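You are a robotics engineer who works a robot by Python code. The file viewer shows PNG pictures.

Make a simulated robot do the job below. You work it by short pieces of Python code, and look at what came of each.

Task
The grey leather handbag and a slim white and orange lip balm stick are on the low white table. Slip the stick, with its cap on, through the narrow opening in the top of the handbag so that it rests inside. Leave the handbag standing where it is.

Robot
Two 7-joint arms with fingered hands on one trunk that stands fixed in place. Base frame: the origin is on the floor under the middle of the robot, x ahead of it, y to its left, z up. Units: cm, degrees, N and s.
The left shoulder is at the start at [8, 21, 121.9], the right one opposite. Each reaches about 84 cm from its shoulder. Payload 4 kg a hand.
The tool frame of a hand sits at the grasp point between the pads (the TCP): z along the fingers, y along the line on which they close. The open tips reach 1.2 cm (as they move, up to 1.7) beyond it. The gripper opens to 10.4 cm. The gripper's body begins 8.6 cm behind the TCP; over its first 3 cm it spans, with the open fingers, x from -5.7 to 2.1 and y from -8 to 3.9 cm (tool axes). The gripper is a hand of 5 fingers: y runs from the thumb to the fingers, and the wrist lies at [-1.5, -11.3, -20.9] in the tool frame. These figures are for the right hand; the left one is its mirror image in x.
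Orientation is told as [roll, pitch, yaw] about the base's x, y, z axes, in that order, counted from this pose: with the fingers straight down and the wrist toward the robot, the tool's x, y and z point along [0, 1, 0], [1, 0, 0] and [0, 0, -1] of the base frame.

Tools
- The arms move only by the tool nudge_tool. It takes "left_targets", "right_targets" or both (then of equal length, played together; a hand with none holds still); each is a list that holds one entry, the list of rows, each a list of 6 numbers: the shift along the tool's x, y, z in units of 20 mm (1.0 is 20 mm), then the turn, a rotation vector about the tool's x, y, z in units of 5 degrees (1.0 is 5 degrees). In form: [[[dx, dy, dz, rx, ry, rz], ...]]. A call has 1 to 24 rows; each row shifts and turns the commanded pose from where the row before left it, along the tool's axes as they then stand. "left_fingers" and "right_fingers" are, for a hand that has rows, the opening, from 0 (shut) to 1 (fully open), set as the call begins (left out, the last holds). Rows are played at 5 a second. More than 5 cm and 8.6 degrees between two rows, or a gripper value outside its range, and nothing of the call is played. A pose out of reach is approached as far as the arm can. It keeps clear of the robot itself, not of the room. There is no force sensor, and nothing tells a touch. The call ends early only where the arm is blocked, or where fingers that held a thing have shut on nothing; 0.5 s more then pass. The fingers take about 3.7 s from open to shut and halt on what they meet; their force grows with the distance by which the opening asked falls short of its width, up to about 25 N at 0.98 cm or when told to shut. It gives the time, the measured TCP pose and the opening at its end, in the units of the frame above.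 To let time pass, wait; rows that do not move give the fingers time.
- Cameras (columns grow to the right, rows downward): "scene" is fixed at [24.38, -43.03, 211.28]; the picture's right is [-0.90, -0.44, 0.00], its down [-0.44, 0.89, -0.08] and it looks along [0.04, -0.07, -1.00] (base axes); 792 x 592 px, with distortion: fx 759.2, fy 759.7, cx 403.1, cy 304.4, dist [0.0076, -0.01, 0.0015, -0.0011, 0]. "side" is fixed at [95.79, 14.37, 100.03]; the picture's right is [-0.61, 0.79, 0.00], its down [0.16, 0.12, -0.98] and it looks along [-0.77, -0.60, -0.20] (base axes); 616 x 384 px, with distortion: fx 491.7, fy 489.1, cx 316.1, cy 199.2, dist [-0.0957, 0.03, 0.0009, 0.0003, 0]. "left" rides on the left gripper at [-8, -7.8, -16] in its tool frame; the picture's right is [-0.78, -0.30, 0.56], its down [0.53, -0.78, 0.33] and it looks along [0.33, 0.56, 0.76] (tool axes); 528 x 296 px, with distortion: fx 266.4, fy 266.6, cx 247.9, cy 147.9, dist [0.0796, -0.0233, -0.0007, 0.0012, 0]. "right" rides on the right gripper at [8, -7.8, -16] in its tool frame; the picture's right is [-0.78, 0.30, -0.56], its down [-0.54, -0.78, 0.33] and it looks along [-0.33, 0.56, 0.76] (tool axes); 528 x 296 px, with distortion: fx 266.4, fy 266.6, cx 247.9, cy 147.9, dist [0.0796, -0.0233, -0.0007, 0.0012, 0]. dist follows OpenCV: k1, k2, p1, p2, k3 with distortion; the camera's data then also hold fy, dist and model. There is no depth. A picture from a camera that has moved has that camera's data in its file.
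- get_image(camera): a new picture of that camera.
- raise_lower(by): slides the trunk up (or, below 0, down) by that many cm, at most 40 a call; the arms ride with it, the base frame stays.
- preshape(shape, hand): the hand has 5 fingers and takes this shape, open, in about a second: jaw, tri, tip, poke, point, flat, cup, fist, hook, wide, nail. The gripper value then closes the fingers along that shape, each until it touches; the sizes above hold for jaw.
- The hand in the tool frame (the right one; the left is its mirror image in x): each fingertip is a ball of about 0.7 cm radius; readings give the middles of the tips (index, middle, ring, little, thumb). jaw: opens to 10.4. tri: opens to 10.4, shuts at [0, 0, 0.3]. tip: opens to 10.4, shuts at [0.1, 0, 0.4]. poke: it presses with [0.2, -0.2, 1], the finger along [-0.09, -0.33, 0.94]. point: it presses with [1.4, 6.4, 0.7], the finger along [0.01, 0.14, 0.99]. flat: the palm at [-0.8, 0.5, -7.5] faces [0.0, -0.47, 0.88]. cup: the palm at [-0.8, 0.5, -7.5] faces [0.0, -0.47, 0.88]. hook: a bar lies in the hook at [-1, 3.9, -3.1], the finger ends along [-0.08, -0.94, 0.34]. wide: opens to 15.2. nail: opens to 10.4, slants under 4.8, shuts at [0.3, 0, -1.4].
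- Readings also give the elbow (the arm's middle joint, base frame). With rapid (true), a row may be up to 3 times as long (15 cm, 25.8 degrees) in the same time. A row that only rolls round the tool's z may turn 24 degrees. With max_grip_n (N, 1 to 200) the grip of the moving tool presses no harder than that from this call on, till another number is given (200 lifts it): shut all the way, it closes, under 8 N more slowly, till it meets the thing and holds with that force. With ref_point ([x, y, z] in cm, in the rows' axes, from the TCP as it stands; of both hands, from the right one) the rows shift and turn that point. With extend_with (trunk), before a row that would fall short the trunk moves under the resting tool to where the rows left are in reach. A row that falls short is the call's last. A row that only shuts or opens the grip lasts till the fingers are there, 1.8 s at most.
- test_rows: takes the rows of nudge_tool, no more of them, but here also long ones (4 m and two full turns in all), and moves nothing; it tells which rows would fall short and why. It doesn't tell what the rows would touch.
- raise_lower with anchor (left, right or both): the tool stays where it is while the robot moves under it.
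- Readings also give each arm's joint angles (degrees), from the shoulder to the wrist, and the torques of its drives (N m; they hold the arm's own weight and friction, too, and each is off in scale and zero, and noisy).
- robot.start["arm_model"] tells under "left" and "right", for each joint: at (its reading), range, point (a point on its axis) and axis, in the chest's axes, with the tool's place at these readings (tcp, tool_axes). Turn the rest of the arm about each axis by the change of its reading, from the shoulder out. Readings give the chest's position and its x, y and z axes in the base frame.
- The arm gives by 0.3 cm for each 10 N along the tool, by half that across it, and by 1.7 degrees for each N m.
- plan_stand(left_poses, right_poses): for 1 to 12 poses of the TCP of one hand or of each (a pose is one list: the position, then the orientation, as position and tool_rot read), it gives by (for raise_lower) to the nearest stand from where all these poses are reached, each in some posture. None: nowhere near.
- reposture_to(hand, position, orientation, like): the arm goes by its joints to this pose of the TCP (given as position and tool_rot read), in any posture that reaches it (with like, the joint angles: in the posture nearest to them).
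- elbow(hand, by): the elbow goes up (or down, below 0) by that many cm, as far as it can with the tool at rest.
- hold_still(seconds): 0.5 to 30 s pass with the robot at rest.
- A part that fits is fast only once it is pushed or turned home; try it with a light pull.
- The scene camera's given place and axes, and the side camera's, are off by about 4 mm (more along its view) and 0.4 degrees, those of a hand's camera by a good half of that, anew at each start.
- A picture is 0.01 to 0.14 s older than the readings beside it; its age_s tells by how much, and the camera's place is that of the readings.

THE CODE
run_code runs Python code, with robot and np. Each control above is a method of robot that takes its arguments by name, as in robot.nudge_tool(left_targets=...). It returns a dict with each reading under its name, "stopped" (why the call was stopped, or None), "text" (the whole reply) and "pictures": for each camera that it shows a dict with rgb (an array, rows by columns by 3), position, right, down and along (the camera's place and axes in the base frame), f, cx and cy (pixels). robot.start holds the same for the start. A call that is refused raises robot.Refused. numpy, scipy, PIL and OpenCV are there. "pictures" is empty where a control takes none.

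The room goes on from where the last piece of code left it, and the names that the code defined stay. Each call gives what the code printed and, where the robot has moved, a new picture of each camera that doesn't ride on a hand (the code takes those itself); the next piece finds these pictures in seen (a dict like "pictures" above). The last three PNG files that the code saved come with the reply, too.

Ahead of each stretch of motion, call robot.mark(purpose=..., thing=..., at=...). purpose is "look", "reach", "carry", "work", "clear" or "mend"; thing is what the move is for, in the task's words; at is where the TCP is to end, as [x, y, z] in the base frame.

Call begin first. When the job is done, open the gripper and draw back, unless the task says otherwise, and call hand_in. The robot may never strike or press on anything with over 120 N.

Request:
begin()

```text
The code runs in /workdir/runs/start0.
clock: 0.0
left_position: [42.65, -3.69, 88.49]
left_tool_rot: [0.1, 0.1, 0.0]
left_finger_gap: 10.37
left_shape: jaw
left_fingertips: [[-0.55, 5.86, 0.27], [0.99, 5.88, 0.39], [2.8, 5.99, -0.09], [4.33, 5.69, -1.91], [0.0, -5.96, 0.31]]
left_joint angles: [-39.8, 18.8, -6.3, 101.1, -23.7, -92.3, 39.3]
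left_joint torques: [-0.49, 8.45, 0.01, 5.6, -0.61, 0.74, 0.09]
left_elbow: [14.06, 16.0, 92.87]
right_position: [16.6, -46.71, 93.92]
right_tool_rot: [0.1, 0.1, -0.1]
right_finger_gap: 10.36
right_shape: jaw
right_fingertips: [[0.59, 5.83, 0.3], [-1.05, 5.89, 0.41], [-2.73, 5.9, 0.04], [-4.26, 5.7, -1.89], [0.02, -5.92, 0.18]]
right_joint angles: [-24.6, -45.9, 101.1, 116.4, 80.0, -91.0, -45.7]
right_joint torques: [-0.44, -6.25, 3.23, 3.09, 0.66, 0.6, 0.04]
right_elbow: [-11.89, -27.92, 100.49]
trunk travel left (down, up): [-59.4, 24.6]
chest position: [0.16, -0.26, 121.92]
chest axes: [[1.0, -0.0002, -0.0008], [0.0002, 1.0, 0.0012], [0.0008, -0.0012, 1.0]]
at 0 s; pictures: scene, side
```

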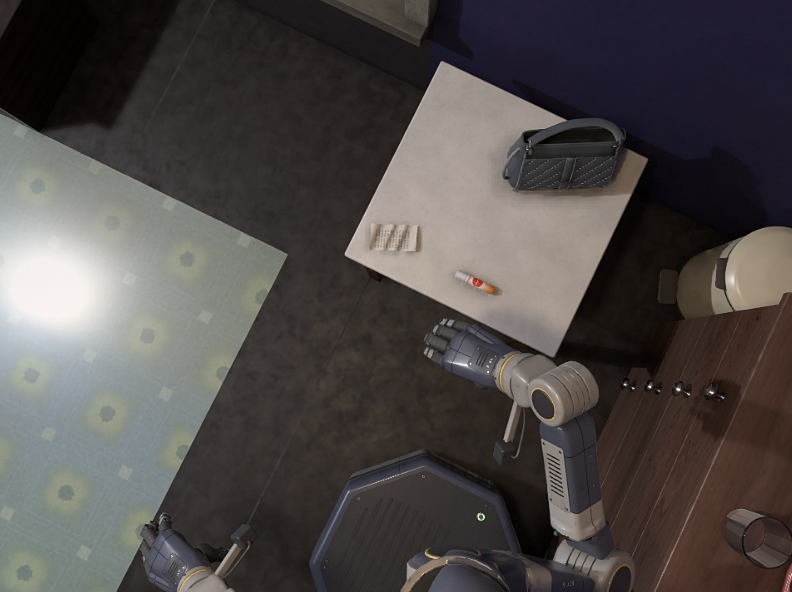

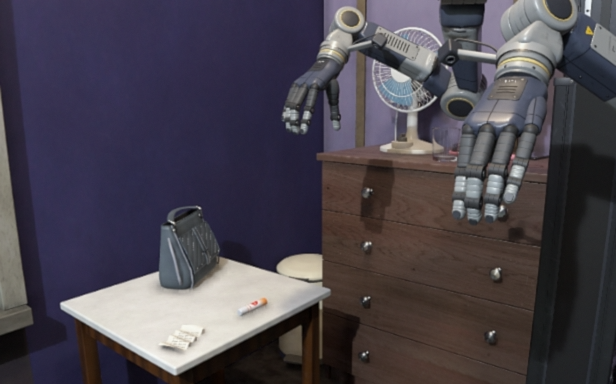

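```python
import numpy as np, cv2
from PIL import Image
S=robot.start
print(S.keys())
print(S['text'])
print(S['arm_model'])
P=S['pictures']
for k,v in P.items():
    print(k,{a:(b if a!='rgb' else b.shape) for a,b in v.items()})
def crop(img,x0,y0,x1,y1,s,name):
    im=Image.fromarray(img[y0:y1,x0:x1]).resize(((x1-x0)*s,(y1-y0)*s),Image.BICUBIC); im.save(name)
crop(P['scene']['rgb'],480,90,660,220,6,'a.png')
crop(P['side']['rgb'],140,190,300,340,6,'b.png')
crop(P['scene']['rgb'],430,245,520,315,10,'c.png')
```

```text
dict_keys(['stopped', 'text', 'clock', 'left_position', 'left_tool_rot', 'left_finger_gap', 'left_shape', 'left_fingertips', 'left_joint angles', 'left_joint torques', 'left_elbow', 'right_position', 'right_tool_rot', 'right_finger_gap', 'right_shape', 'right_fingertips', 'right_joint angles', 'right_joint torques', 'right_elbow', 'trunk travel left (down, up)', 'chest position', 'chest axes', 'pictures', 'arm_model'])
clock: 0.0
left_position: [42.65, -3.69, 88.49]
left_tool_rot: [0.1, 0.1, 0.0]
left_finger_gap: 10.37
left_shape: jaw
left_fingertips: [[-0.55, 5.86, 0.27], [0.99, 5.88, 0.39], [2.8, 5.99, -0.09], [4.33, 5.69, -1.91], [0.0, -5.96, 0.31]]
left_joint angles: [-39.8, 18.8, -6.3, 101.1, -23.7, -92.3, 39.3]
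left_joint torques: [-0.49, 8.45, 0.01, 5.6, -0.61, 0.74, 0.09]
left_elbow: [14.06, 16.0, 92.87]
right_position: [16.6, -46.71, 93.92]
right_tool_rot: [0.1, 0.1, -0.1]
right_finger_gap: 10.36
right_shape: jaw
right_fingertips: [[0.59, 5.83, 0.3], [-1.05, 5.89, 0.41], [-2.73, 5.9, 0.04], [-4.26, 5.7, -1.89], [0.02, -5.92, 0.18]]
right_joint angles: [-24.6, -45.9, 101.1, 116.4, 80.0, -91.0, -45.7]
right_joint torques: [-0.44, -6.25, 3.23, 3.09, 0.66, 0.6, 0.04]
right_elbow: [-11.89, -27.92, 100.49]
trunk travel left (down, up): [-59.4, 24.6]
chest position: [0.16, -0.26, 121.92]
chest axes: [[1.0, -0.0002, -0.0008], [0.0002, 1.0, 0.0012], [0.0008, -0.0012, 1.0]]
{'left': {'at': [-39.8, 18.83, -6.28, 101.14, -23.74, -92.35, 39.34], 'range': [[-107.0, 107.0], [-66.0, 124.0], [-147.0, 147.0], [2.0, 147.0], [-164.0, 164.0], [-115.0, 115.0], [-172.0, 172.0]], 'point': [[7.9, 21.16, 6.99], [7.9, 21.15, -0.01], [10.14, 19.28, -8.52], [14.06, 16.29, -29.03], [19.0, 10.89, -22.51], [31.09, -2.02, -12.33], [35.3, -2.03, -17.92]], 'axis': [[-0.0008, 0.0012, 1.0], [-0.6401, -0.7683, 0.0004], [-0.2488, 0.2078, 0.946], [-0.7157, -0.6975, -0.035], [-0.5922, 0.6327, -0.499], [-0.5061, -0.7739, -0.3807], [-0.6023, 0.0011, 0.7983]], 'slides': [False, False, False, False, False, False, False], 'tcp': [42.44, -3.55, -33.25], 'tool_axes': [[0.0, 1.0, -0.0014], [1.0, 0.0, 0.0006], [0.0006, -0.0014, -1.0]]}, 'right': {'at': [-24.63, -45.85, 101.13, 116.41, 79.98, -91.02, -45.66], 'range': [[-107.0, 107.0], [-66.0, 124.0], [-147.0, 147.0], [2.0, 147.0], [-164.0, 164.0], [-115.0, 115.0], [-172.0, 172.0]], 'point': [[7.9, -20.84, 7.04], [7.9, -20.85, 0.04], [2.04, -23.55, -6.23], [-12.22, -27.95, -21.14], [-6.06, -33.44, -15.84], [5.09, -48.04, -6.96], [9.3, -48.04, -12.55]], 'axis': [[0.0008, -0.0012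, -1.0], [0.4168, -0.909, 0.0014], [-0.6517, -0.2999, -0.6967], [-0.7023, -0.1085, 0.7036], [0.5466, -0.7154, 0.4352], [-0.5714, -0.6985, -0.4307], [0.6024, -0.0006, -0.7982]], 'slides': [False, False, False, False, False, False, False], 'tcp': [16.45, -46.55, -27.87], 'tool_axes': [[0.0008, 1.0, -0.0001], [1.0, -0.0008, 0.0007], [0.0007, -0.0001, -1.0]]}}
scene {'position': array([ 24.38, -43.03, 211.28]), 'right': array([-0.896 , -0.4441,  0.    ]), 'down': array([-0.4427,  0.893 , -0.0806]), 'along': array([ 0.0358, -0.0722, -0.9967]), 'f': 759.2, 'cx': 403.1, 'cy': 304.4, 'fy': 759.7, 'dist': array([ 0.0076, -0.01  ,  0.0015, -0.0011,  0.    ]), 'model': 'radial', 'age_s': 0.105, 'rgb': (592, 792, 3)}
right {'position': array([  8.88, -38.72, 109.84]), 'right': array([ 0.2953, -0.7788,  0.5534]), 'down': array([-0.7781, -0.5322, -0.3337]), 'along': array([ 0.5544, -0.332 , -0.7632]), 'f': 266.4, 'cx': 247.9, 'cy': 147.9, 'fy': 266.6, 'dist': array([ 0.0796, -0.0233, -0.0007,  0.0012,  0.    ]), 'model': 'radial', 'age_s': 0.077, 'rgb': (296, 528, 3)}
left {'position': array([ 34.8 , -11.86, 104.57]), 'right': array([-0.2967, -0.7743, -0.5589]), 'down': array([-0.7763,  0.5364, -0.3311]), 'along': array([ 0.5562,  0.3356, -0.7603]), 'f': 266.4, 'cx': 247.9, 'cy': 147.9, 'fy': 266.6, 'dist': array([ 0.0796, -0.0233, -0.0007,  0.0012,  0.    ]), 'model': 'radial', 'age_s': 0.086, 'rgb': (296, 528, 3)}
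side {'position': array([ 95.79,  14.37, 100.03]), 'right': array([-0.6144,  0.789 ,  0.    ]), 'down': array([ 0.1595,  0.1242, -0.9794]), 'along': array([-0.7727, -0.6017, -0.2021]), 'f': 491.7, 'cx': 316.1, 'cy': 199.2, 'fy': 489.1, 'dist': array([-0.0957,  0.03  ,  0.0009,  0.0003,  0.    ]), 'model': 'radial', 'age_s': 0.077, 'rgb': (384, 616, 3)}
at 0 s; pictures: a.png, b.png, c.png
```

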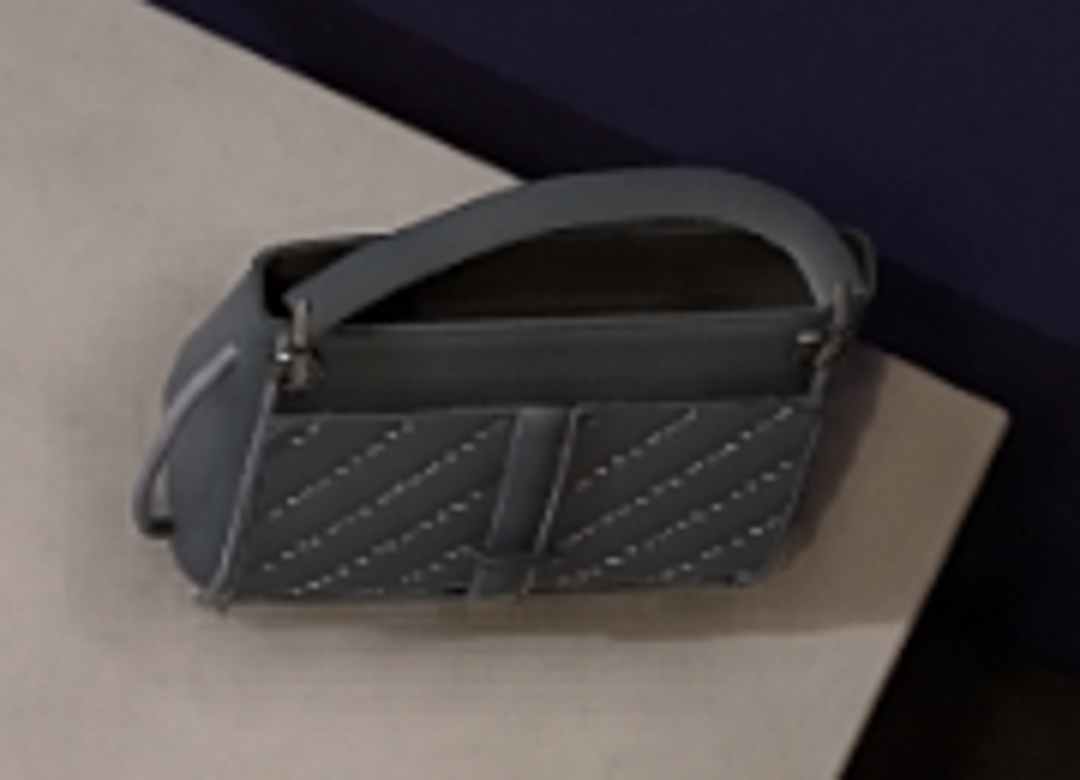

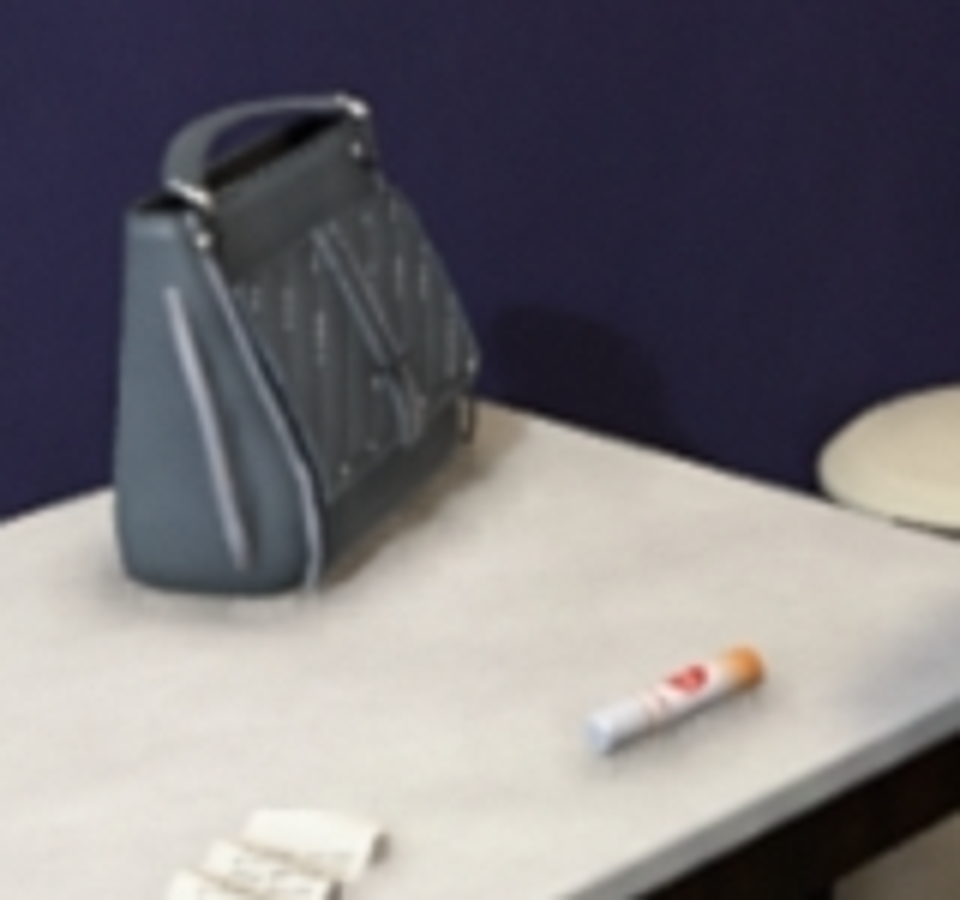

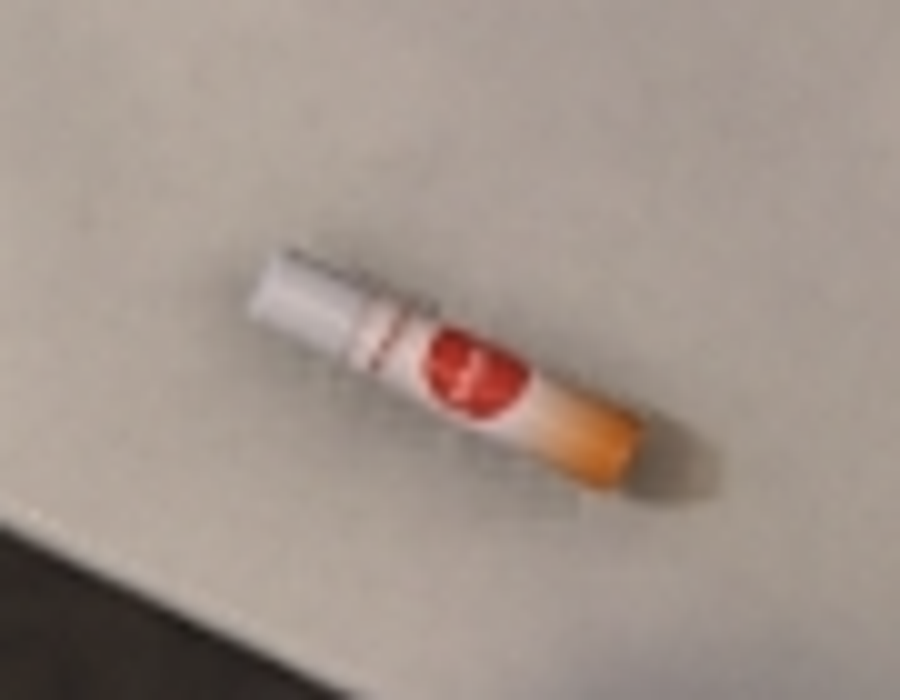

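```python
def ray(c,uv):
    K=np.array([[c['f'],0,c['cx']],[0,c['fy'],c['cy']],[0,0,1]])
    p=cv2.undistortPoints(np.array([[uv]],float),K,np.array(c['dist'],float))[0,0]
    d=p[0]*np.array(c['right'])+p[1]*np.array(c['down'])+np.array(c['along'])
    return np.array(c['position'],float),d/np.linalg.norm(d)
def proj(c,X):
    X=np.atleast_2d(np.array(X,float))
    R=np.array([c['right'],c['down'],c['along']])
    K=np.array([[c['f'],0,c['cx']],[0,c['fy'],c['cy']],[0,0,1]])
    Y=(X-c['position'])@R.T
    return cv2.projectPoints(Y,np.zeros(3),np.zeros(3),K,np.array(c['dist'],float))[0][:,0]
def tri(*obs):
    A=np.zeros((3,3));b=np.zeros(3);L=[]
    for c,uv in obs:
        o,d=ray(c,uv);M=np.eye(3)-np.outer(d,d);A+=M;b+=M@o;L.append((o,M))
    X=np.linalg.solve(A,b)
    return X,[round(float(np.linalg.norm(M@(X-o))),2) for o,M in L]
def onz(c,uv,z):
    o,d=ray(c,uv);return o+d*(z-o[2])/d[2]
np.set_printoptions(precision=2,suppress=True)
sc,sd=P['scene'],P['side']
A=lambda x,y:(480+(x+.5)/6-.5,90+(y+.5)/6-.5)
B=lambda x,y:(140+(x+.5)/6-.5,190+(y+.5)/6-.5)
C=lambda x,y:(430+(x+.5)/10-.5,245+(y+.5)/10-.5)
print('table corners')
for a,b in [((442,61),(60,304)),((345,255),(176,369)),((554,356),(330,290))]:
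    print(tri((sc,a),(sd,b)))
print('stick white',tri((sc,C(265,287)),(sd,B(598,735))))
print('stick orange',tri((sc,C(628,455)),(sd,B(755,663))))
print('red',tri((sc,C(477,372)),(sd,B(687,680))))
print('ring near',tri((sc,A(302,315)),(sd,B(190,192))))
print('ring far',tri((sc,A(843,300)),(sd,B(350,105))))
print('stud near',tri((sc,A(285,360)),(sd,B(203,240))))
print('rim back near corner',tri((sc,A(262,255)),(sd,B(128,208))))
Image.fromarray(P['right']['rgb']).resize((1584,888),Image.BICUBIC).save('a.png')
Image.fromarray(P['left']['rgb']).resize((1056,592),Image.BICUBIC).save('b.png')
```

```text
table corners
(array([  46.33, -106.62,   49.36]), [0.03, 0.03])
(array([ 46.03, -58.67,  49.23]), [0.15, 0.15])
(array([ -3.65, -58.84,  49.63]), [0.38, 0.38])
stick white (array([ 22.87, -65.47,  50.92]), [0.19, 0.19])
stick orange (array([ 14.26, -65.49,  51.05]), [0.39, 0.39])
red (array([ 17.96, -65.64,  51.52]), [0.33, 0.33])
ring near (array([ 21.37, -92.08,  68.43]), [0.24, 0.24])
ring far (array([   6.06, -100.17,   68.54]), [0.27, 0.27])
stud near (array([ 21.27, -91.29,  66.34]), [0.13, 0.13])
rim back near corner (array([ 23.46, -93.56,  67.87]), [0.12, 0.12])
at 0 s; pictures: a.png, b.png
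```

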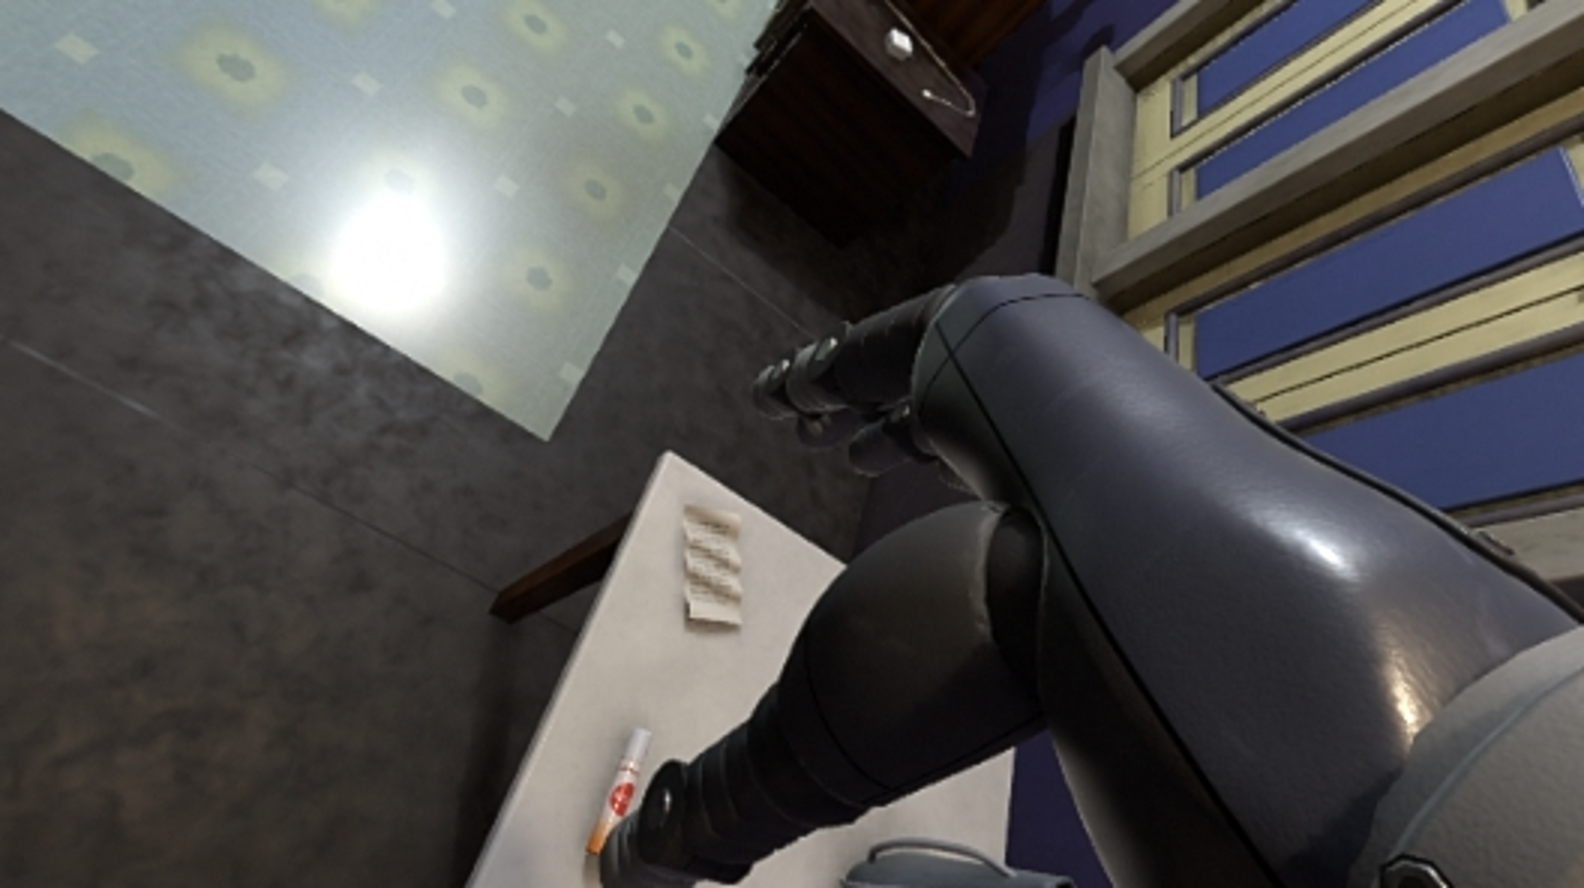

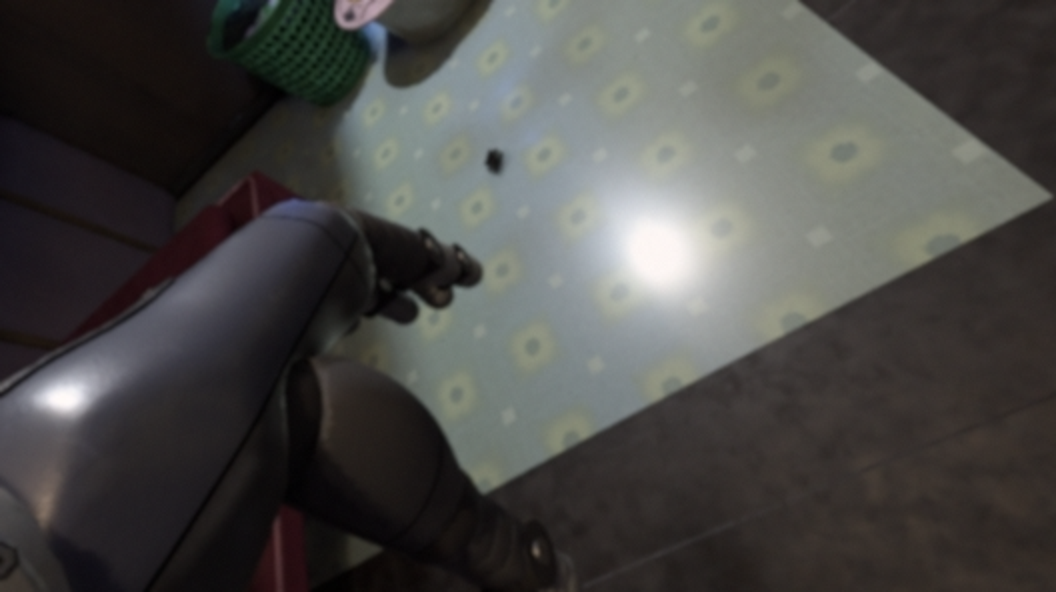

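```python
def grab(cam,n=6):
    acc=None
    for i in range(n):
        r=robot.get_image(camera=cam); c=r['pictures'][cam]
        acc=c['rgb'].astype(float) if acc is None else acc+c['rgb']
    c=dict(c); c['rgb']=np.clip(acc/n+.5,0,255).astype(np.uint8); c['f32']=acc/n; c['r']=r
    return c
sc0=grab('scene',8); sd0=grab('side',8); rh0=grab('right',6)
print(rh0['r']['text'])
def crop(c,x0,y0,x1,y1,s,name,g=1.0,pts=None,lines=None):
    img=c['f32'] if 'f32' in c else c['rgb'].astype(float)
    sub=img[y0:y1,x0:x1].astype(np.float32)
    sub=cv2.resize(sub,None,fx=s,fy=s,interpolation=cv2.INTER_LANCZOS4)
    sub=(255*(np.clip(sub,0,255)/255)**g).astype(np.uint8).copy()
    T=lambda p:(int(round((p[0]-x0+.5)*s-.5)),int(round((p[1]-y0+.5)*s-.5)))
    if pts is not None:
        for p in proj(c,pts): cv2.circle(sub,T(p),3,(255,0,0),-1)
    if lines is not None:
        for L,col in lines:
            q=proj(c,L)
            for a,b in zip(q[:-1],q[1:]): cv2.line(sub,T(a),T(b),col,1,cv2.LINE_AA)
    Image.fromarray(sub).save(name)
    return lambda x,y:(x0+(x+.5)/s-.5,y0+(y+.5)/s-.5)
A=crop(sc0,500,105,640,200,10,'a.png',0.6)
B=crop(sd0,155,198,225,250,18,'b.png',0.6)
C=crop(rh0,180,225,370,296,8,'c.png',0.7)
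```

```text
taken
at 0 s; pictures: a.png, b.png, c.png
```

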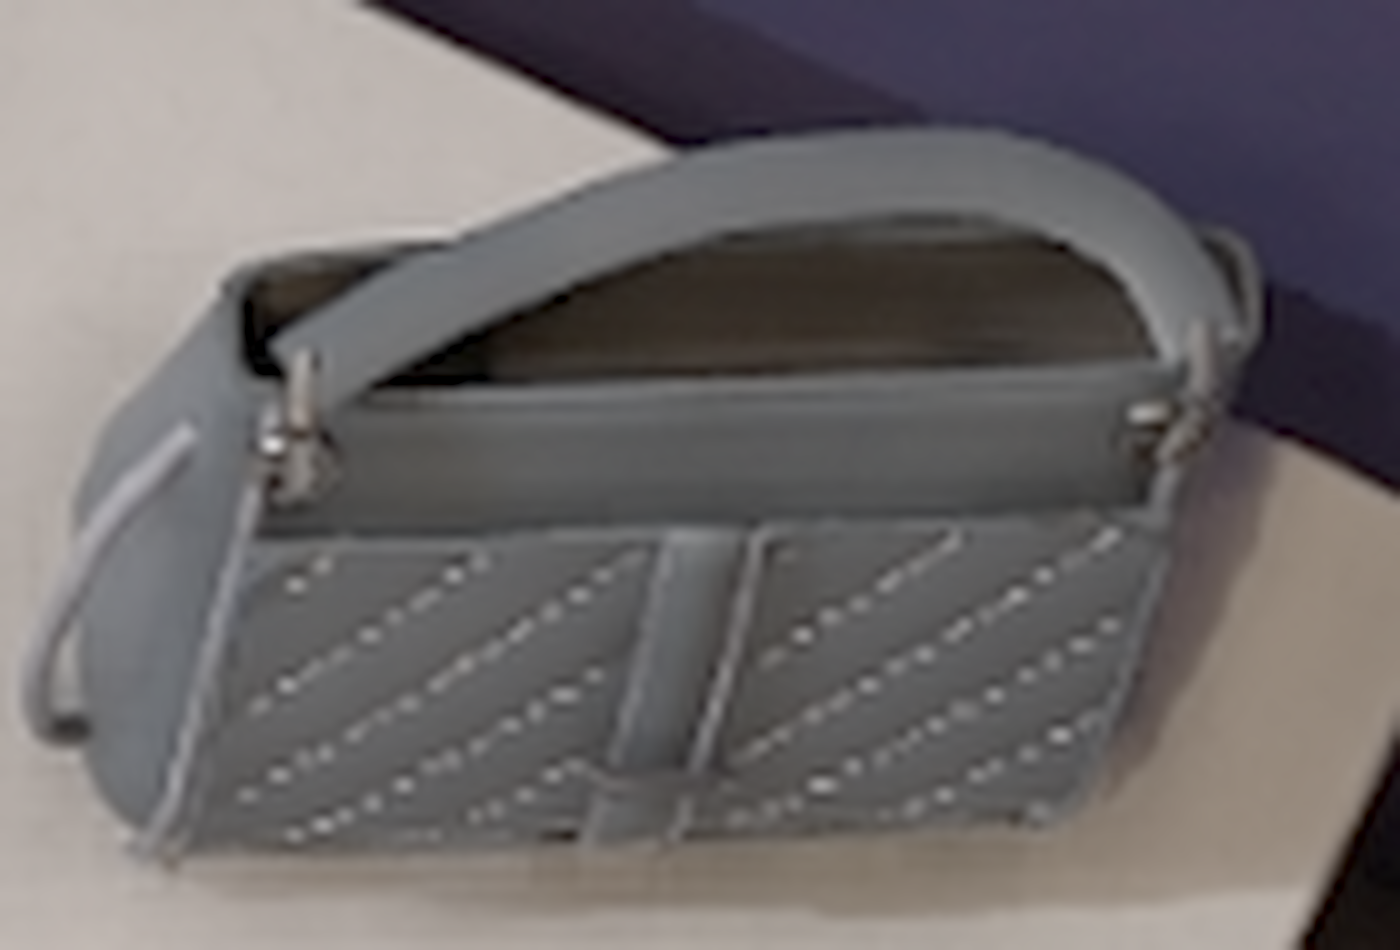

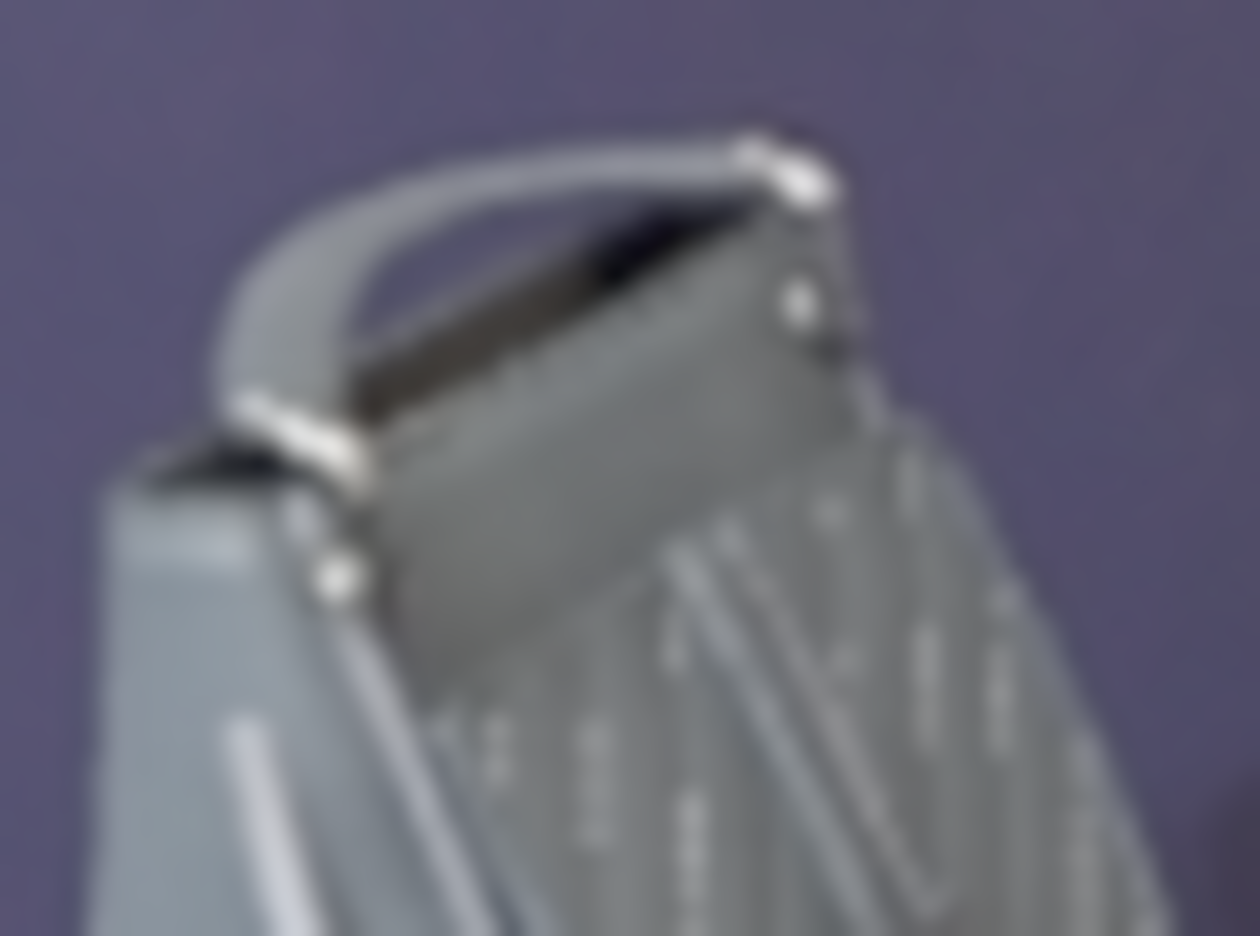

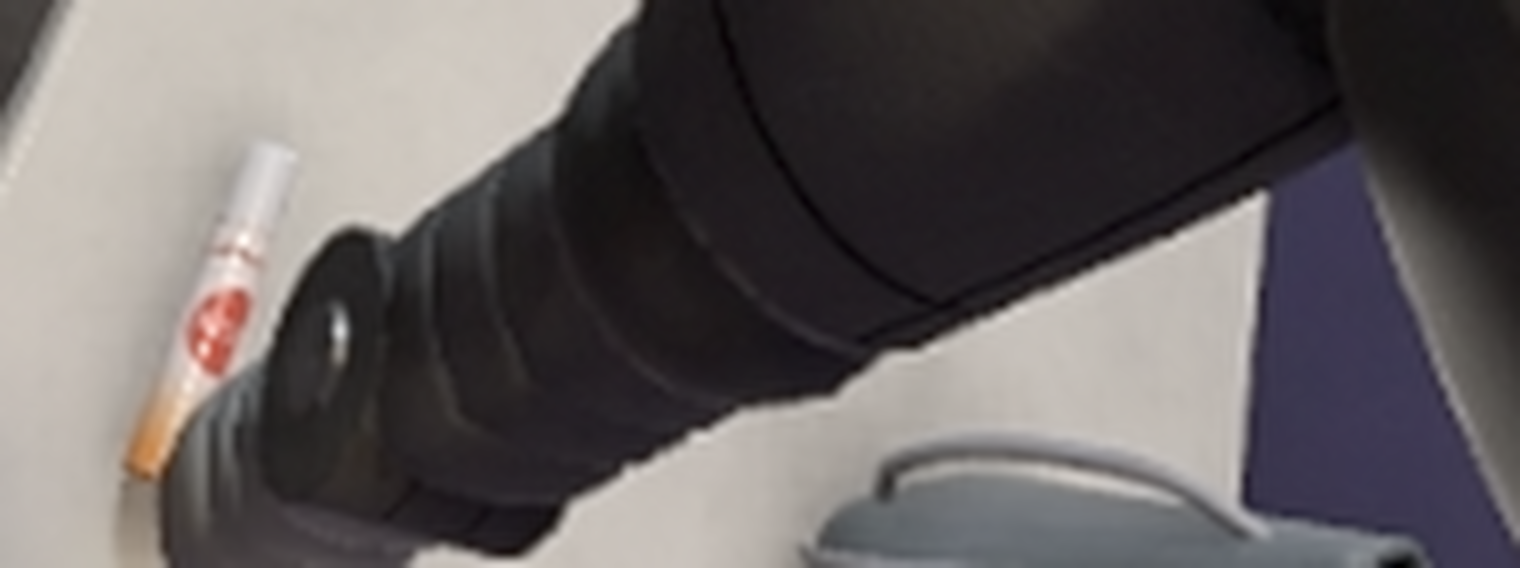

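```python
from scipy.interpolate import splprep,splev
def dense(pts,n=200):
    pts=np.array(pts,float); k=min(3,len(pts)-1)
    t,u=splprep(pts.T,s=0,k=k); return np.array(splev(np.linspace(-.05,1.05,n),t)).T
def match(c1,p1,c2,p2):
    D=dense(p2);out=[]
    for p in p1:
        best=min((tri((c1,p),(c2,q)) for q in D),key=lambda t:t[1][0])
        out.append(best[0]); 
    return np.array(out)
hi=match(sc0,[A(*p) for p in [(400,365),(500,318),(600,275),(700,240),(800,220),(900,212),(1000,218),(1080,248),(1130,300)]],sd0,[B(*p) for p in [(345,440),(345,370),(355,310),(400,255),(480,215),(560,192),(650,185),(740,185)]])
ho=match(sc0,[A(*p) for p in [(275,345),(400,268),(550,200),(700,150),(850,128),(1000,130),(1100,162),(1200,235)]],sd0,[B(*p) for p in [(218,400),(218,340),(250,265),(330,205),(450,162),(600,143),(740,140)]])
r1=tri((sc0,A(302,385)),(sd0,B(300,435)));r2=tri((sc0,A(1203,360)),(sd0,B(790,175)))
print(r1,r2)
print('corner',tri((sc0,A(228,280)),(sd0,B(112,480))), tri((sc0,A(228,280)),(sd0,B(112,480)),(rh0,C(1410,545))))
print('pipe top',tri((sc0,A(190,432)),(sd0,B(243,722))), tri((sc0,A(190,432)),(sd0,B(243,722)),(rh0,C(1268,533))))
for z in (67.3,67.8):
    print(z,'front rim inner',onz(sc0,A(400,387),z),onz(sc0,A(1140,360),z),'back rim inner',onz(sc0,A(300,272),z),onz(sc0,A(930,230),z))
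a=onz(sc0,A(400,387),67.7);b=onz(sc0,A(1140,360),67.7)
U=(a-b)/np.linalg.norm(a-b); V=np.array([U[1],-U[0],0]); print(U,V,np.degrees(np.arctan2(U[1],U[0])))
O=(r1[0]+r2[0])/2; O=a+U*((O-a)@U); print(O)
loc=lambda X:np.c_[(np.atleast_2d(X)-O)@U,(np.atleast_2d(X)-O)@V,np.atleast_2d(X)[:,2]]
print('inner');print(loc(hi));print('outer');print(loc(ho))
print(loc([r1[0],r2[0],onz(sc0,A(300,272),67.7),onz(sc0,A(930,230),67.7),onz(sc0,A(245,330),67.7),onz(sc0,A(1250,290),67.7)]))
print('stick',tri((sc0,(430+26.05,245+28.25)),(sd0,(140+99.25,190+122.1)),(rh0,C(272,152))))
print('stick',tri((sc0,(430+62.35,245+45.05)),(sd0,(140+125.4,190+110.1)),(rh0,C(143,470))))
print('red',tri((sc0,(430+47.25,245+36.75)),(sd0,(140+114.1,190+112.9)),(rh0,C(218,330))))
```

```text
(array([ 21.38, -91.96,  68.41]), [0.16, 0.16]) (array([  6.01, -99.99,  68.51]), [0.27, 0.27])
corner (array([ 23.59, -93.39,  67.94]), [0.1, 0.1]) (array([ 23.85, -93.07,  67.78]), [0.46, 0.26, 0.61])
pipe top (array([ 22.92, -91.52,  64.46]), [0.1, 0.1]) (array([ 23.22, -91.2 ,  64.49]), [0.42, 0.18, 0.48])
67.3 front rim inner [ 19.77 -93.26  67.3 ] [   7.15 -100.12   67.3 ] back rim inner [ 22.48 -94.45  67.3 ] [  11.89 -100.64   67.3 ]
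67.8 front rim inner [ 19.78 -93.08  67.8 ] [  7.21 -99.92  67.8 ] back rim inner [ 22.49 -94.27  67.8 ] [  11.93 -100.44   67.8 ]
[0.88 0.48 0.  ] [ 0.48 -0.88  0.  ] 28.531845262399685
[ 13.89 -96.32  67.7 ]
inner
[[ 6.93 -0.19 69.26]
 [ 4.83  0.85 68.61]
 [ 2.77  1.81 68.12]
 [ 0.73  2.68 67.62]
 [-0.99  2.73 68.57]
 [-2.9   2.79 68.66]
 [-4.81  2.62 68.63]
 [-6.31  1.96 68.65]
 [-7.24  0.93 68.57]]
outer
[[ 9.33  0.5  69.1 ]
 [ 6.81  1.87 68.99]
 [ 3.74  3.34 68.35]
 [ 0.28  4.97 66.13]
 [-1.89  4.31 69.19]
 [-4.77  4.16 69.17]
 [-6.66  3.48 69.13]
 [-8.54  2.02 68.97]]
[[ 8.67 -0.25 68.41]
 [-8.67 -0.54 68.51]
 [ 8.52  2.34 67.7 ]
 [-3.71  2.72 67.7 ]
 [ 9.64  1.23 67.7 ]
 [-9.82  1.3  67.7 ]]
stick (array([ 23.27, -65.06,  51.18]), [0.57, 0.21, 0.54])
stick (array([ 14.76, -64.98,  51.26]), [0.8, 0.36, 0.73])
red (array([ 18.41, -65.21,  51.77]), [0.67, 0.35, 0.6])
at 0 s; pictures: none, as the robot has not moved
```

```python
from scipy.spatial.transform import Rotation as Rot, Slerp
R0=np.array([[0,1,0],[1,0,0],[0,0,-1.]]).T
rpy2R=lambda r:Rot.from_euler('xyz',r,degrees=True).as_matrix()@R0
R2rpy=lambda R:Rot.from_matrix(R@R0.T).as_euler('xyz',degrees=True)
Z=np.array([0,0,1.])
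print('mat corner',tri((sc0,(287,256)),(rh0,(548/3,441/3)),(P['left'],(525,98.5))))
print('knobs',tri((sc0,(714,393)),(sd0,(367,192))),tri((sc0,(683,389)),(sd0,(367,246))))
print('dresser corner',tri((sc0,(789,293)),(sd0,(317,153))))
def Rins(t,phi):
    t=np.radians(t);phi=np.radians(phi)
    x=-Z*np.cos(t)+U*np.sin(t); z=np.cos(phi)*(-U*np.cos(t)-Z*np.sin(t))+np.sin(phi)*V
    return np.c_[x,np.cross(z,x),z]
W=lambda u,v,z:np.array([O[0],O[1],0])+u*U+v*V+z*Z
Rg=rpy2R([0,0,-90]);print(Rg)
for t,phi in [(25,25),(25,35),(25,45)]:
    R=Rins(t,phi);p=W(-3,1.35,71.3)
    w=p+R@[-1.5,-11.3,-20.9]
    print(t,phi,p,R2rpy(R),'wrist',w,'cam',loc(p+R@[8,-7.8,-16]))
    r=robot.plan_stand(right_poses=[[16.8,-65.2,51.3,0,0,-90],[16.8,-65.2,60,0,0,-90],list(p)+list(R2rpy(R)),list(p+[0,0,6])+list(R2rpy(R))])
    print(r['text'])
```

```text
mat corner (array([ 67.99, -55.77,  -0.3 ]), [0.79, 0.4, 0.62])
knobs (array([-28.75, -63.52,  72.09]), [0.35, 0.35]) (array([-29.47, -63.82,  54.72]), [0.6, 0.6])
dresser corner (array([-29.2 , -83.04,  82.65]), [0.35, 0.35])
[[ 1.  0.  0.]
 [ 0. -1.  0.]
 [ 0.  0. -1.]]
25 25 [ 11.89 -98.94  71.3 ] [-67.09 -10.29 -38.56] wrist [ 13.51 -76.35  78.65] cam [[ 10.54 -12.48  68.78]]
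by: -40.0
25 35 [ 11.89 -98.94  71.3 ] [-69.09 -14.03 -29.07] wrist [  9.66 -75.97  77.16] cam [[  8.2  -14.22  67.7 ]]
by: -40.0
25 45 [ 11.89 -98.94  71.3 ] [-71.75 -17.39 -19.28] wrist [  5.87 -76.3   75.53] cam [[  5.64 -15.48  66.5 ]]
by: -40.0
at 0 s; pictures: scene, side
```

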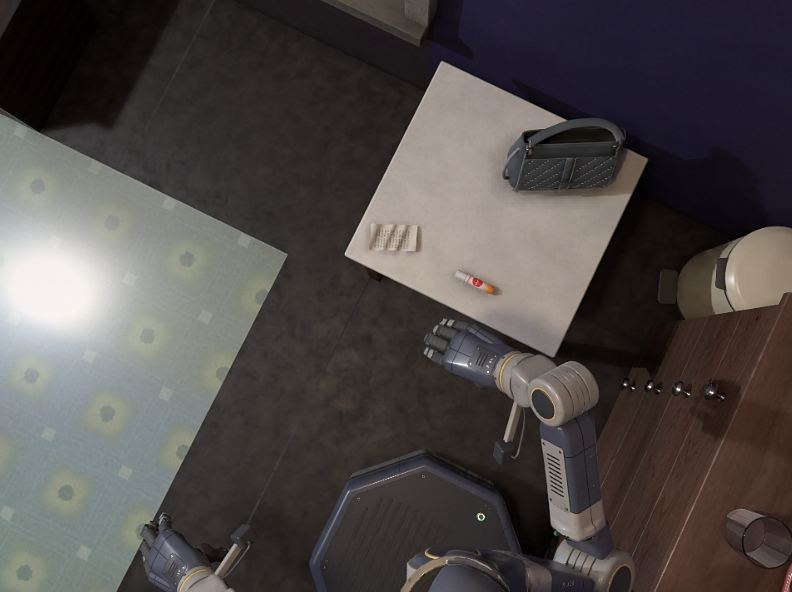

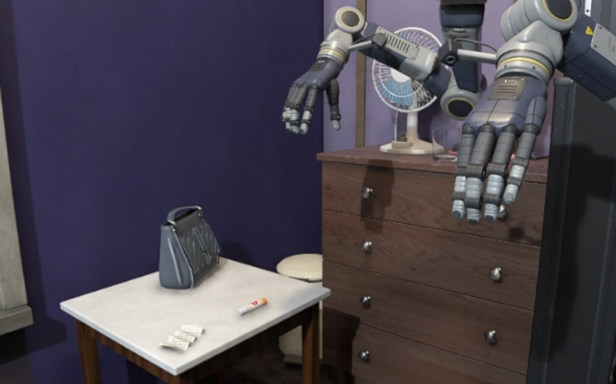

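```python
from scipy.optimize import least_squares
AM=S['arm_model']['right']; q0=np.array(AM['at']); RNG=np.array(AM['range'])
def fk(q,cz):
    R=np.eye(3);t=np.zeros(3);pts=[]
    for i in range(7):
        p=np.array(AM['point'][i]);a=np.array(AM['axis'][i]);a=a/np.linalg.norm(a)
        pts.append(R@p+t)
        Ri=Rot.from_rotvec(a*np.radians(q[i]-q0[i])).as_matrix()
        t=t+R@(p-Ri@p);R=R@Ri
    c=np.array([0.16,-0.26,cz])
    return R@np.array(AM['tcp'])+t+c,R@np.array(AM['tool_axes']).T,np.array(pts)+c
def ik(p,R,q,cz):
    def f(x):
        a,b,_=fk(x,cz); return np.r_[a-p,30*Rot.from_matrix(b@R.T).as_rotvec(),0.003*(x-q)]
    s=least_squares(f,np.clip(q,RNG[:,0]+.01,RNG[:,1]-.01),bounds=(RNG[:,0],RNG[:,1])); return s.x,np.linalg.norm(s.fun[:6])
def seg(p0,Ra,p1,Rb,n,ease=False):
    sl=Slerp([0,1],Rot.from_matrix([Ra,Rb])); ts=np.arange(1,n+1)/n
    if ease: ts=0.5*ts+0.5*(0.5-0.5*np.cos(np.pi*ts))
    return [(np.array(p0)+(np.array(p1)-np.array(p0))*t,sl(min(t,1)).as_matrix()) for t in ts]
pts=np.array(AM['point']);print(np.linalg.norm(pts[3]-pts[1]),np.linalg.norm(pts[5]-pts[3]))
for dz in (-32,-36):
    cz=121.92+dz; q=q0.copy()
    ps=np.array(S['right_position'])+[0,0,dz]
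    Ri=Rins(25,33);pi=W(-3,1.35,71.3)
    path=seg(ps,R0,[16.8,-65.2,60],Rg,12)+seg([16.8,-65.2,60],Rg,[16.8,-65.2,51.3],Rg,3)+seg([16.8,-65.2,51.3],Rg,[16.8,-65.2,58],Rg,3)+seg([16.8,-65.2,58],Rg,pi+[0,6,7],Ri,15)+seg(pi+[0,6,7],Ri,pi+[0,0,5],Ri,3)+seg(pi+[0,0,5],Ri,pi,Ri,3)
    print(dz)
    for i,(p,R) in enumerate(path):
        q,e=ik(p,R,q,cz)
        if i%3==2: print(p,q.round(0),round(e,2),'elbow',fk(q,cz)[2][3].round(0))
```

```text
30.06354603169759 30.07185727553255
-32
[ 16.65 -51.33  61.44] [-25. -43. 102. 116.  67. -84. -28.] 0.0 elbow [-11. -28.  68.]
[ 16.7  -55.95  60.96] [-31. -40. 104. 115.  50. -81.  -7.] 0.0 elbow [ -9. -29.  67.]
[ 16.75 -60.58  60.48] [-41. -40. 108. 110.  32. -82.  17.] 0.0 elbow [ -7. -32.  67.]
[ 16.8 -65.2  60. ] [-55. -43. 113. 102.  17. -87.  41.] 0.0 elbow [ -5. -36.  67.]
[ 16.8 -65.2  51.3] [-49. -33. 105.  94.   9. -73.  40.] 0.0 elbow [ -4. -32.  65.]
[ 16.8 -65.2  58. ] [-53. -40. 111. 100.  15. -84.  41.] 0.0 elbow [ -5. -35.  67.]
[ 15.82 -70.75  62.06] [-57. -50. 110.  96.  14. -79.  33.] 0.0 elbow [ -6. -39.  70.]
[ 14.84 -76.3   66.12] [-59. -57. 108.  90.  12. -70.  24.] 0.0 elbow [ -6. -41.  73.]
[ 13.86 -81.84  70.18] [-60. -64. 106.  84.  10. -58.  15.] 0.0 elbow [ -7. -43.  76.]
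[ 12.88 -87.39  74.24] [-61. -66. 110.  75.   8. -44.   0.] 0.0 elbow [ -7. -44.  77.]
[ 11.89 -92.94  78.3 ] [-66. -66. 120.  63.  13. -27. -26.] 0.0 elbow [ -5. -45.  77.]
[ 11.89 -98.94  76.3 ] [-82. -66. 146.  38.  24. -17. -60.] 0.01 elbow [  3. -47.  76.]
[ 11.89 -98.94  71.3 ] [-83. -63. 145.  34.  26. -10. -61.] 0.0 elbow [  4. -47.  75.]
-36
[ 16.65 -51.33  58.44] [-27. -44. 104. 117.  68. -85. -27.] 0.0 elbow [-11. -29.  64.]
[ 16.7  -55.95  58.96] [-33. -44. 107. 116.  52. -83.  -4.] 0.0 elbow [-10. -31.  64.]
[ 16.75 -60.58  59.48] [-43. -45. 111. 112.  36. -85.  20.] 0.0 elbow [ -8. -34.  64.]
[ 16.8 -65.2  60. ] [-56. -49. 115. 104.  23. -92.  43.] 0.0 elbow [ -6. -39.  66.]
[ 16.8 -65.2  51.3] [-51. -39. 106.  98.  14. -79.  42.] 0.0 elbow [ -5. -34.  62.]
[ 16.8 -65.2  58. ] [-55. -47. 112. 103.  21. -89.  43.] 0.0 elbow [ -6. -38.  65.]
[ 15.82 -70.75  62.06] [-58. -56. 112.  98.  19. -83.  34.] 0.0 elbow [ -6. -41.  69.]
[ 14.84 -76.3   66.12] [-59. -63. 110.  92.  18. -74.  24.] 0.0 elbow [ -7. -43.  72.]
[ 13.86 -81.84  70.18] [-61. -66. 112.  85.  14. -63.  10.] 0.0 elbow [ -7. -44.  73.]
[ 12.88 -87.39  74.24] [-64. -66. 119.  76.  12. -49.  -9.] 0.0 elbow [ -5. -45.  73.]
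[ 11.89 -92.94  78.3 ] [-69. -66. 131.  63.  19. -33. -39.] 0.0 elbow [ -3. -46.  73.]
[ 11.89 -98.94  76.3 ] [-80. -66. 147.  45.  21. -22. -57.] 1.28 elbow [  3. -47.  72.]
[ 11.89 -98.94  71.3 ] [-82. -65. 147.  37.  25. -16. -61.] 0.0 elbow [  3. -47.  72.]
at 0 s; pictures: none, as the robot has not moved
```

```python
robot.mark(purpose="reach",thing="lip balm stick",at=[16.8,-65.2,51.3])
r=robot.raise_lower(by=-30); print(r['stopped'],r['right_position'])
r=robot.preshape(shape='tri',hand='right'); print(r['text'])
last=r
rh1=grab('right',4); sc1=grab('scene',4); sd1=grab('side',4)
_=crop(rh1,0,0,528,296,3,'a.png',0.8)
```

```text
None [16.63, -46.76, 64.02]
clock: 5.0
left_position: [42.57, -3.63, 58.73]
left_tool_rot: [0.1, 0.1, 0.0]
left_finger_gap: 10.37
left_shape: jaw
left_fingertips: [[-0.55, 5.86, 0.27], [0.99, 5.88, 0.39], [2.8, 5.99, -0.09], [4.33, 5.69, -1.91], [0.0, -5.96, 0.31]]
left_joint angles: [-39.7, 18.8, -6.4, 101.2, -23.7, -92.4, 39.3]
left_joint torques: [-0.43, 8.33, -0.21, 5.56, -0.61, 0.81, 0.05]
left_elbow: [13.77, 16.28, 62.94]
right_position: [16.63, -46.77, 63.97]
right_tool_rot: [0.2, 0.1, -0.1]
right_finger_gap: 10.21
right_shape: tri
right_fingertips: [[0.82, 5.73, 0.3], [-0.87, 5.9, 0.42], [-2.46, -0.63, -5.26], [-3.75, -0.9, -5.71], [0.02, -5.92, 0.18]]
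right_joint angles: [-24.8, -45.9, 101.2, 116.3, 80.0, -91.0, -45.6]
right_joint torques: [-0.33, -6.28, 3.33, 3.22, 0.63, 0.57, 0.05]
right_elbow: [-12.21, -28.16, 70.34]
trunk travel left (down, up): [-29.4, 54.6]
chest position: [0.13, -0.08, 91.9]
chest axes: [[1.0, 0.0, -0.0008], [0.0, 1.0, 0.0012], [0.0008, -0.0012, 1.0]]
at 5 s; pictures: scene, side, a.png
```

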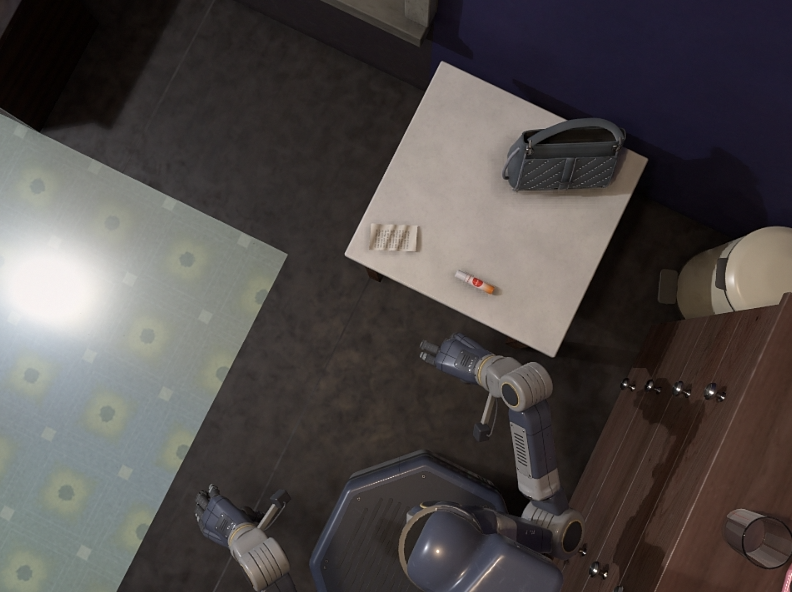

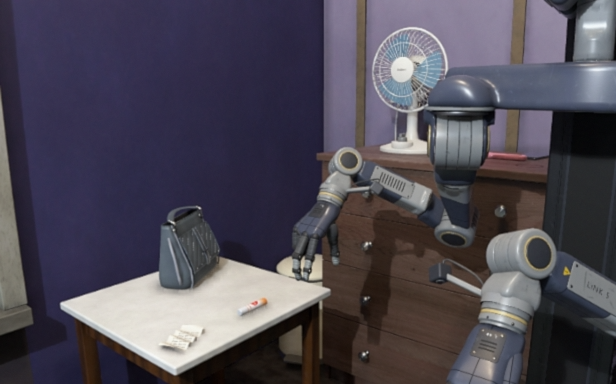

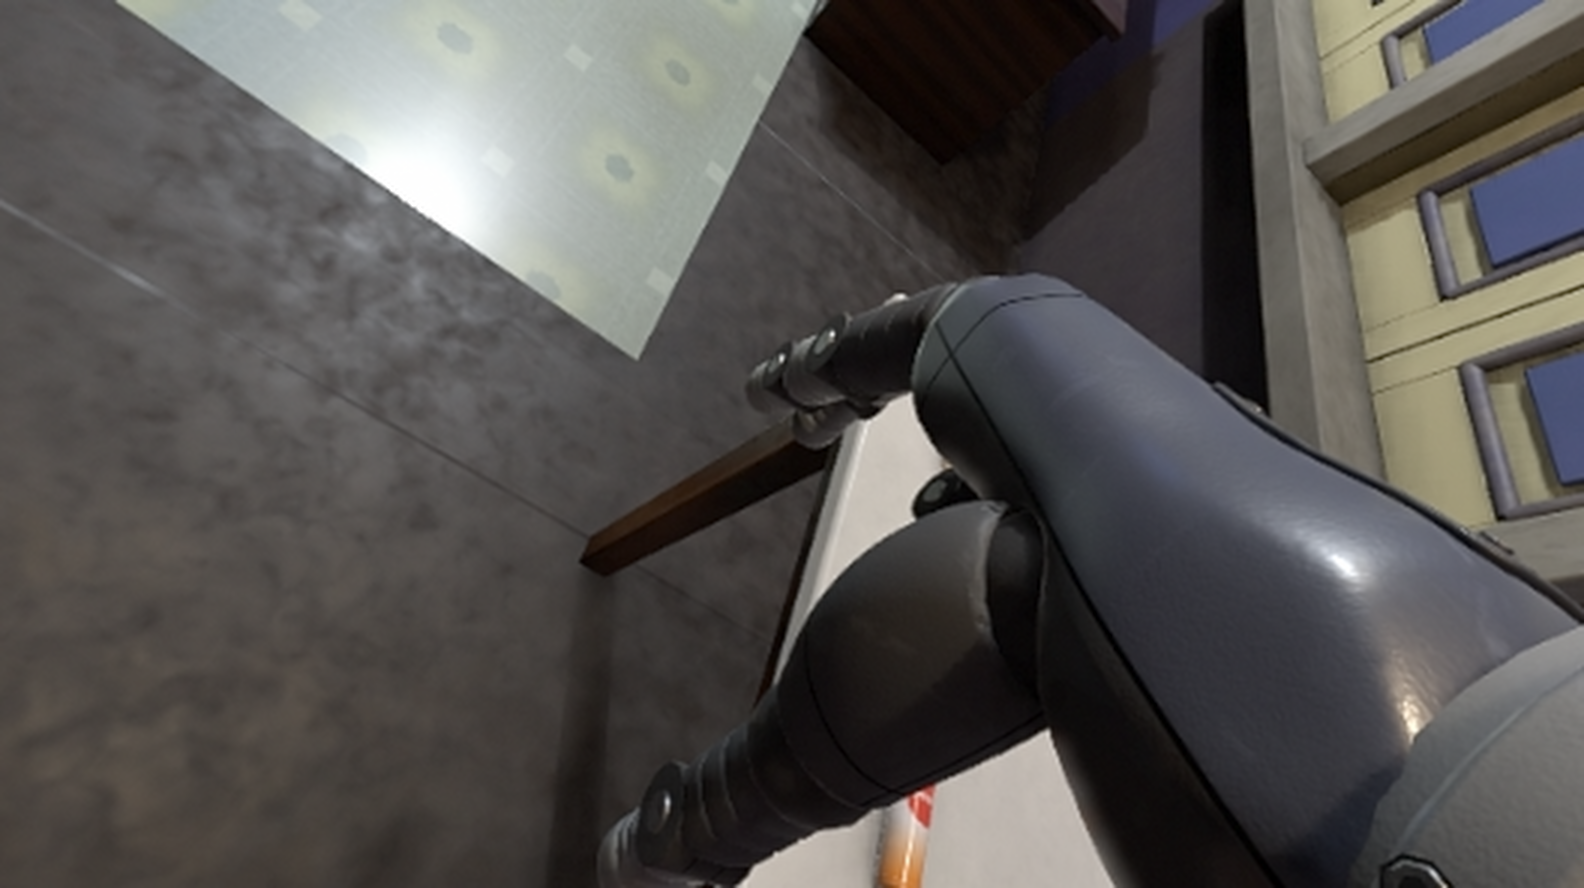

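```python
def rows_from(p,R,path):
    rows=[];p=np.array(p,float)
    for p1,R1 in path:
        rows.append([float(x) for x in np.r_[R.T@(p1-p)/2,np.degrees(Rot.from_matrix(R.T@R1).as_rotvec())/5]]);p,R=p1,R1
    return rows
cp=np.array(last['right_position']);cR=rpy2R(last['right_tool_rot'])
pg=np.array([16.9,-65.2,51.3])
Ri=Rins(25,33);pi=W(-3,1.35,71.3)
path=[(pg+[0,0,5],Rg),(pg,Rg),(pg+[0,0,6],Rg),(pi+[0,6,7],Ri),(pi+[0,0,5],Ri),(pi,Ri)]
r=robot.test_rows(right_targets=[rows_from(cp,cR,path)]);print(r['text'])
```

```text
every row is in reach
right fingertips at the last pose, as now bent (base frame): [[16.8, -101.8, 71.9], [16.3, -102.3, 73.4], [12.5, -94.5, 75.2], [12.0, -94.3, 76.5], [6.8, -96.1, 69.9]]
at 5 s; pictures: scene, side
```

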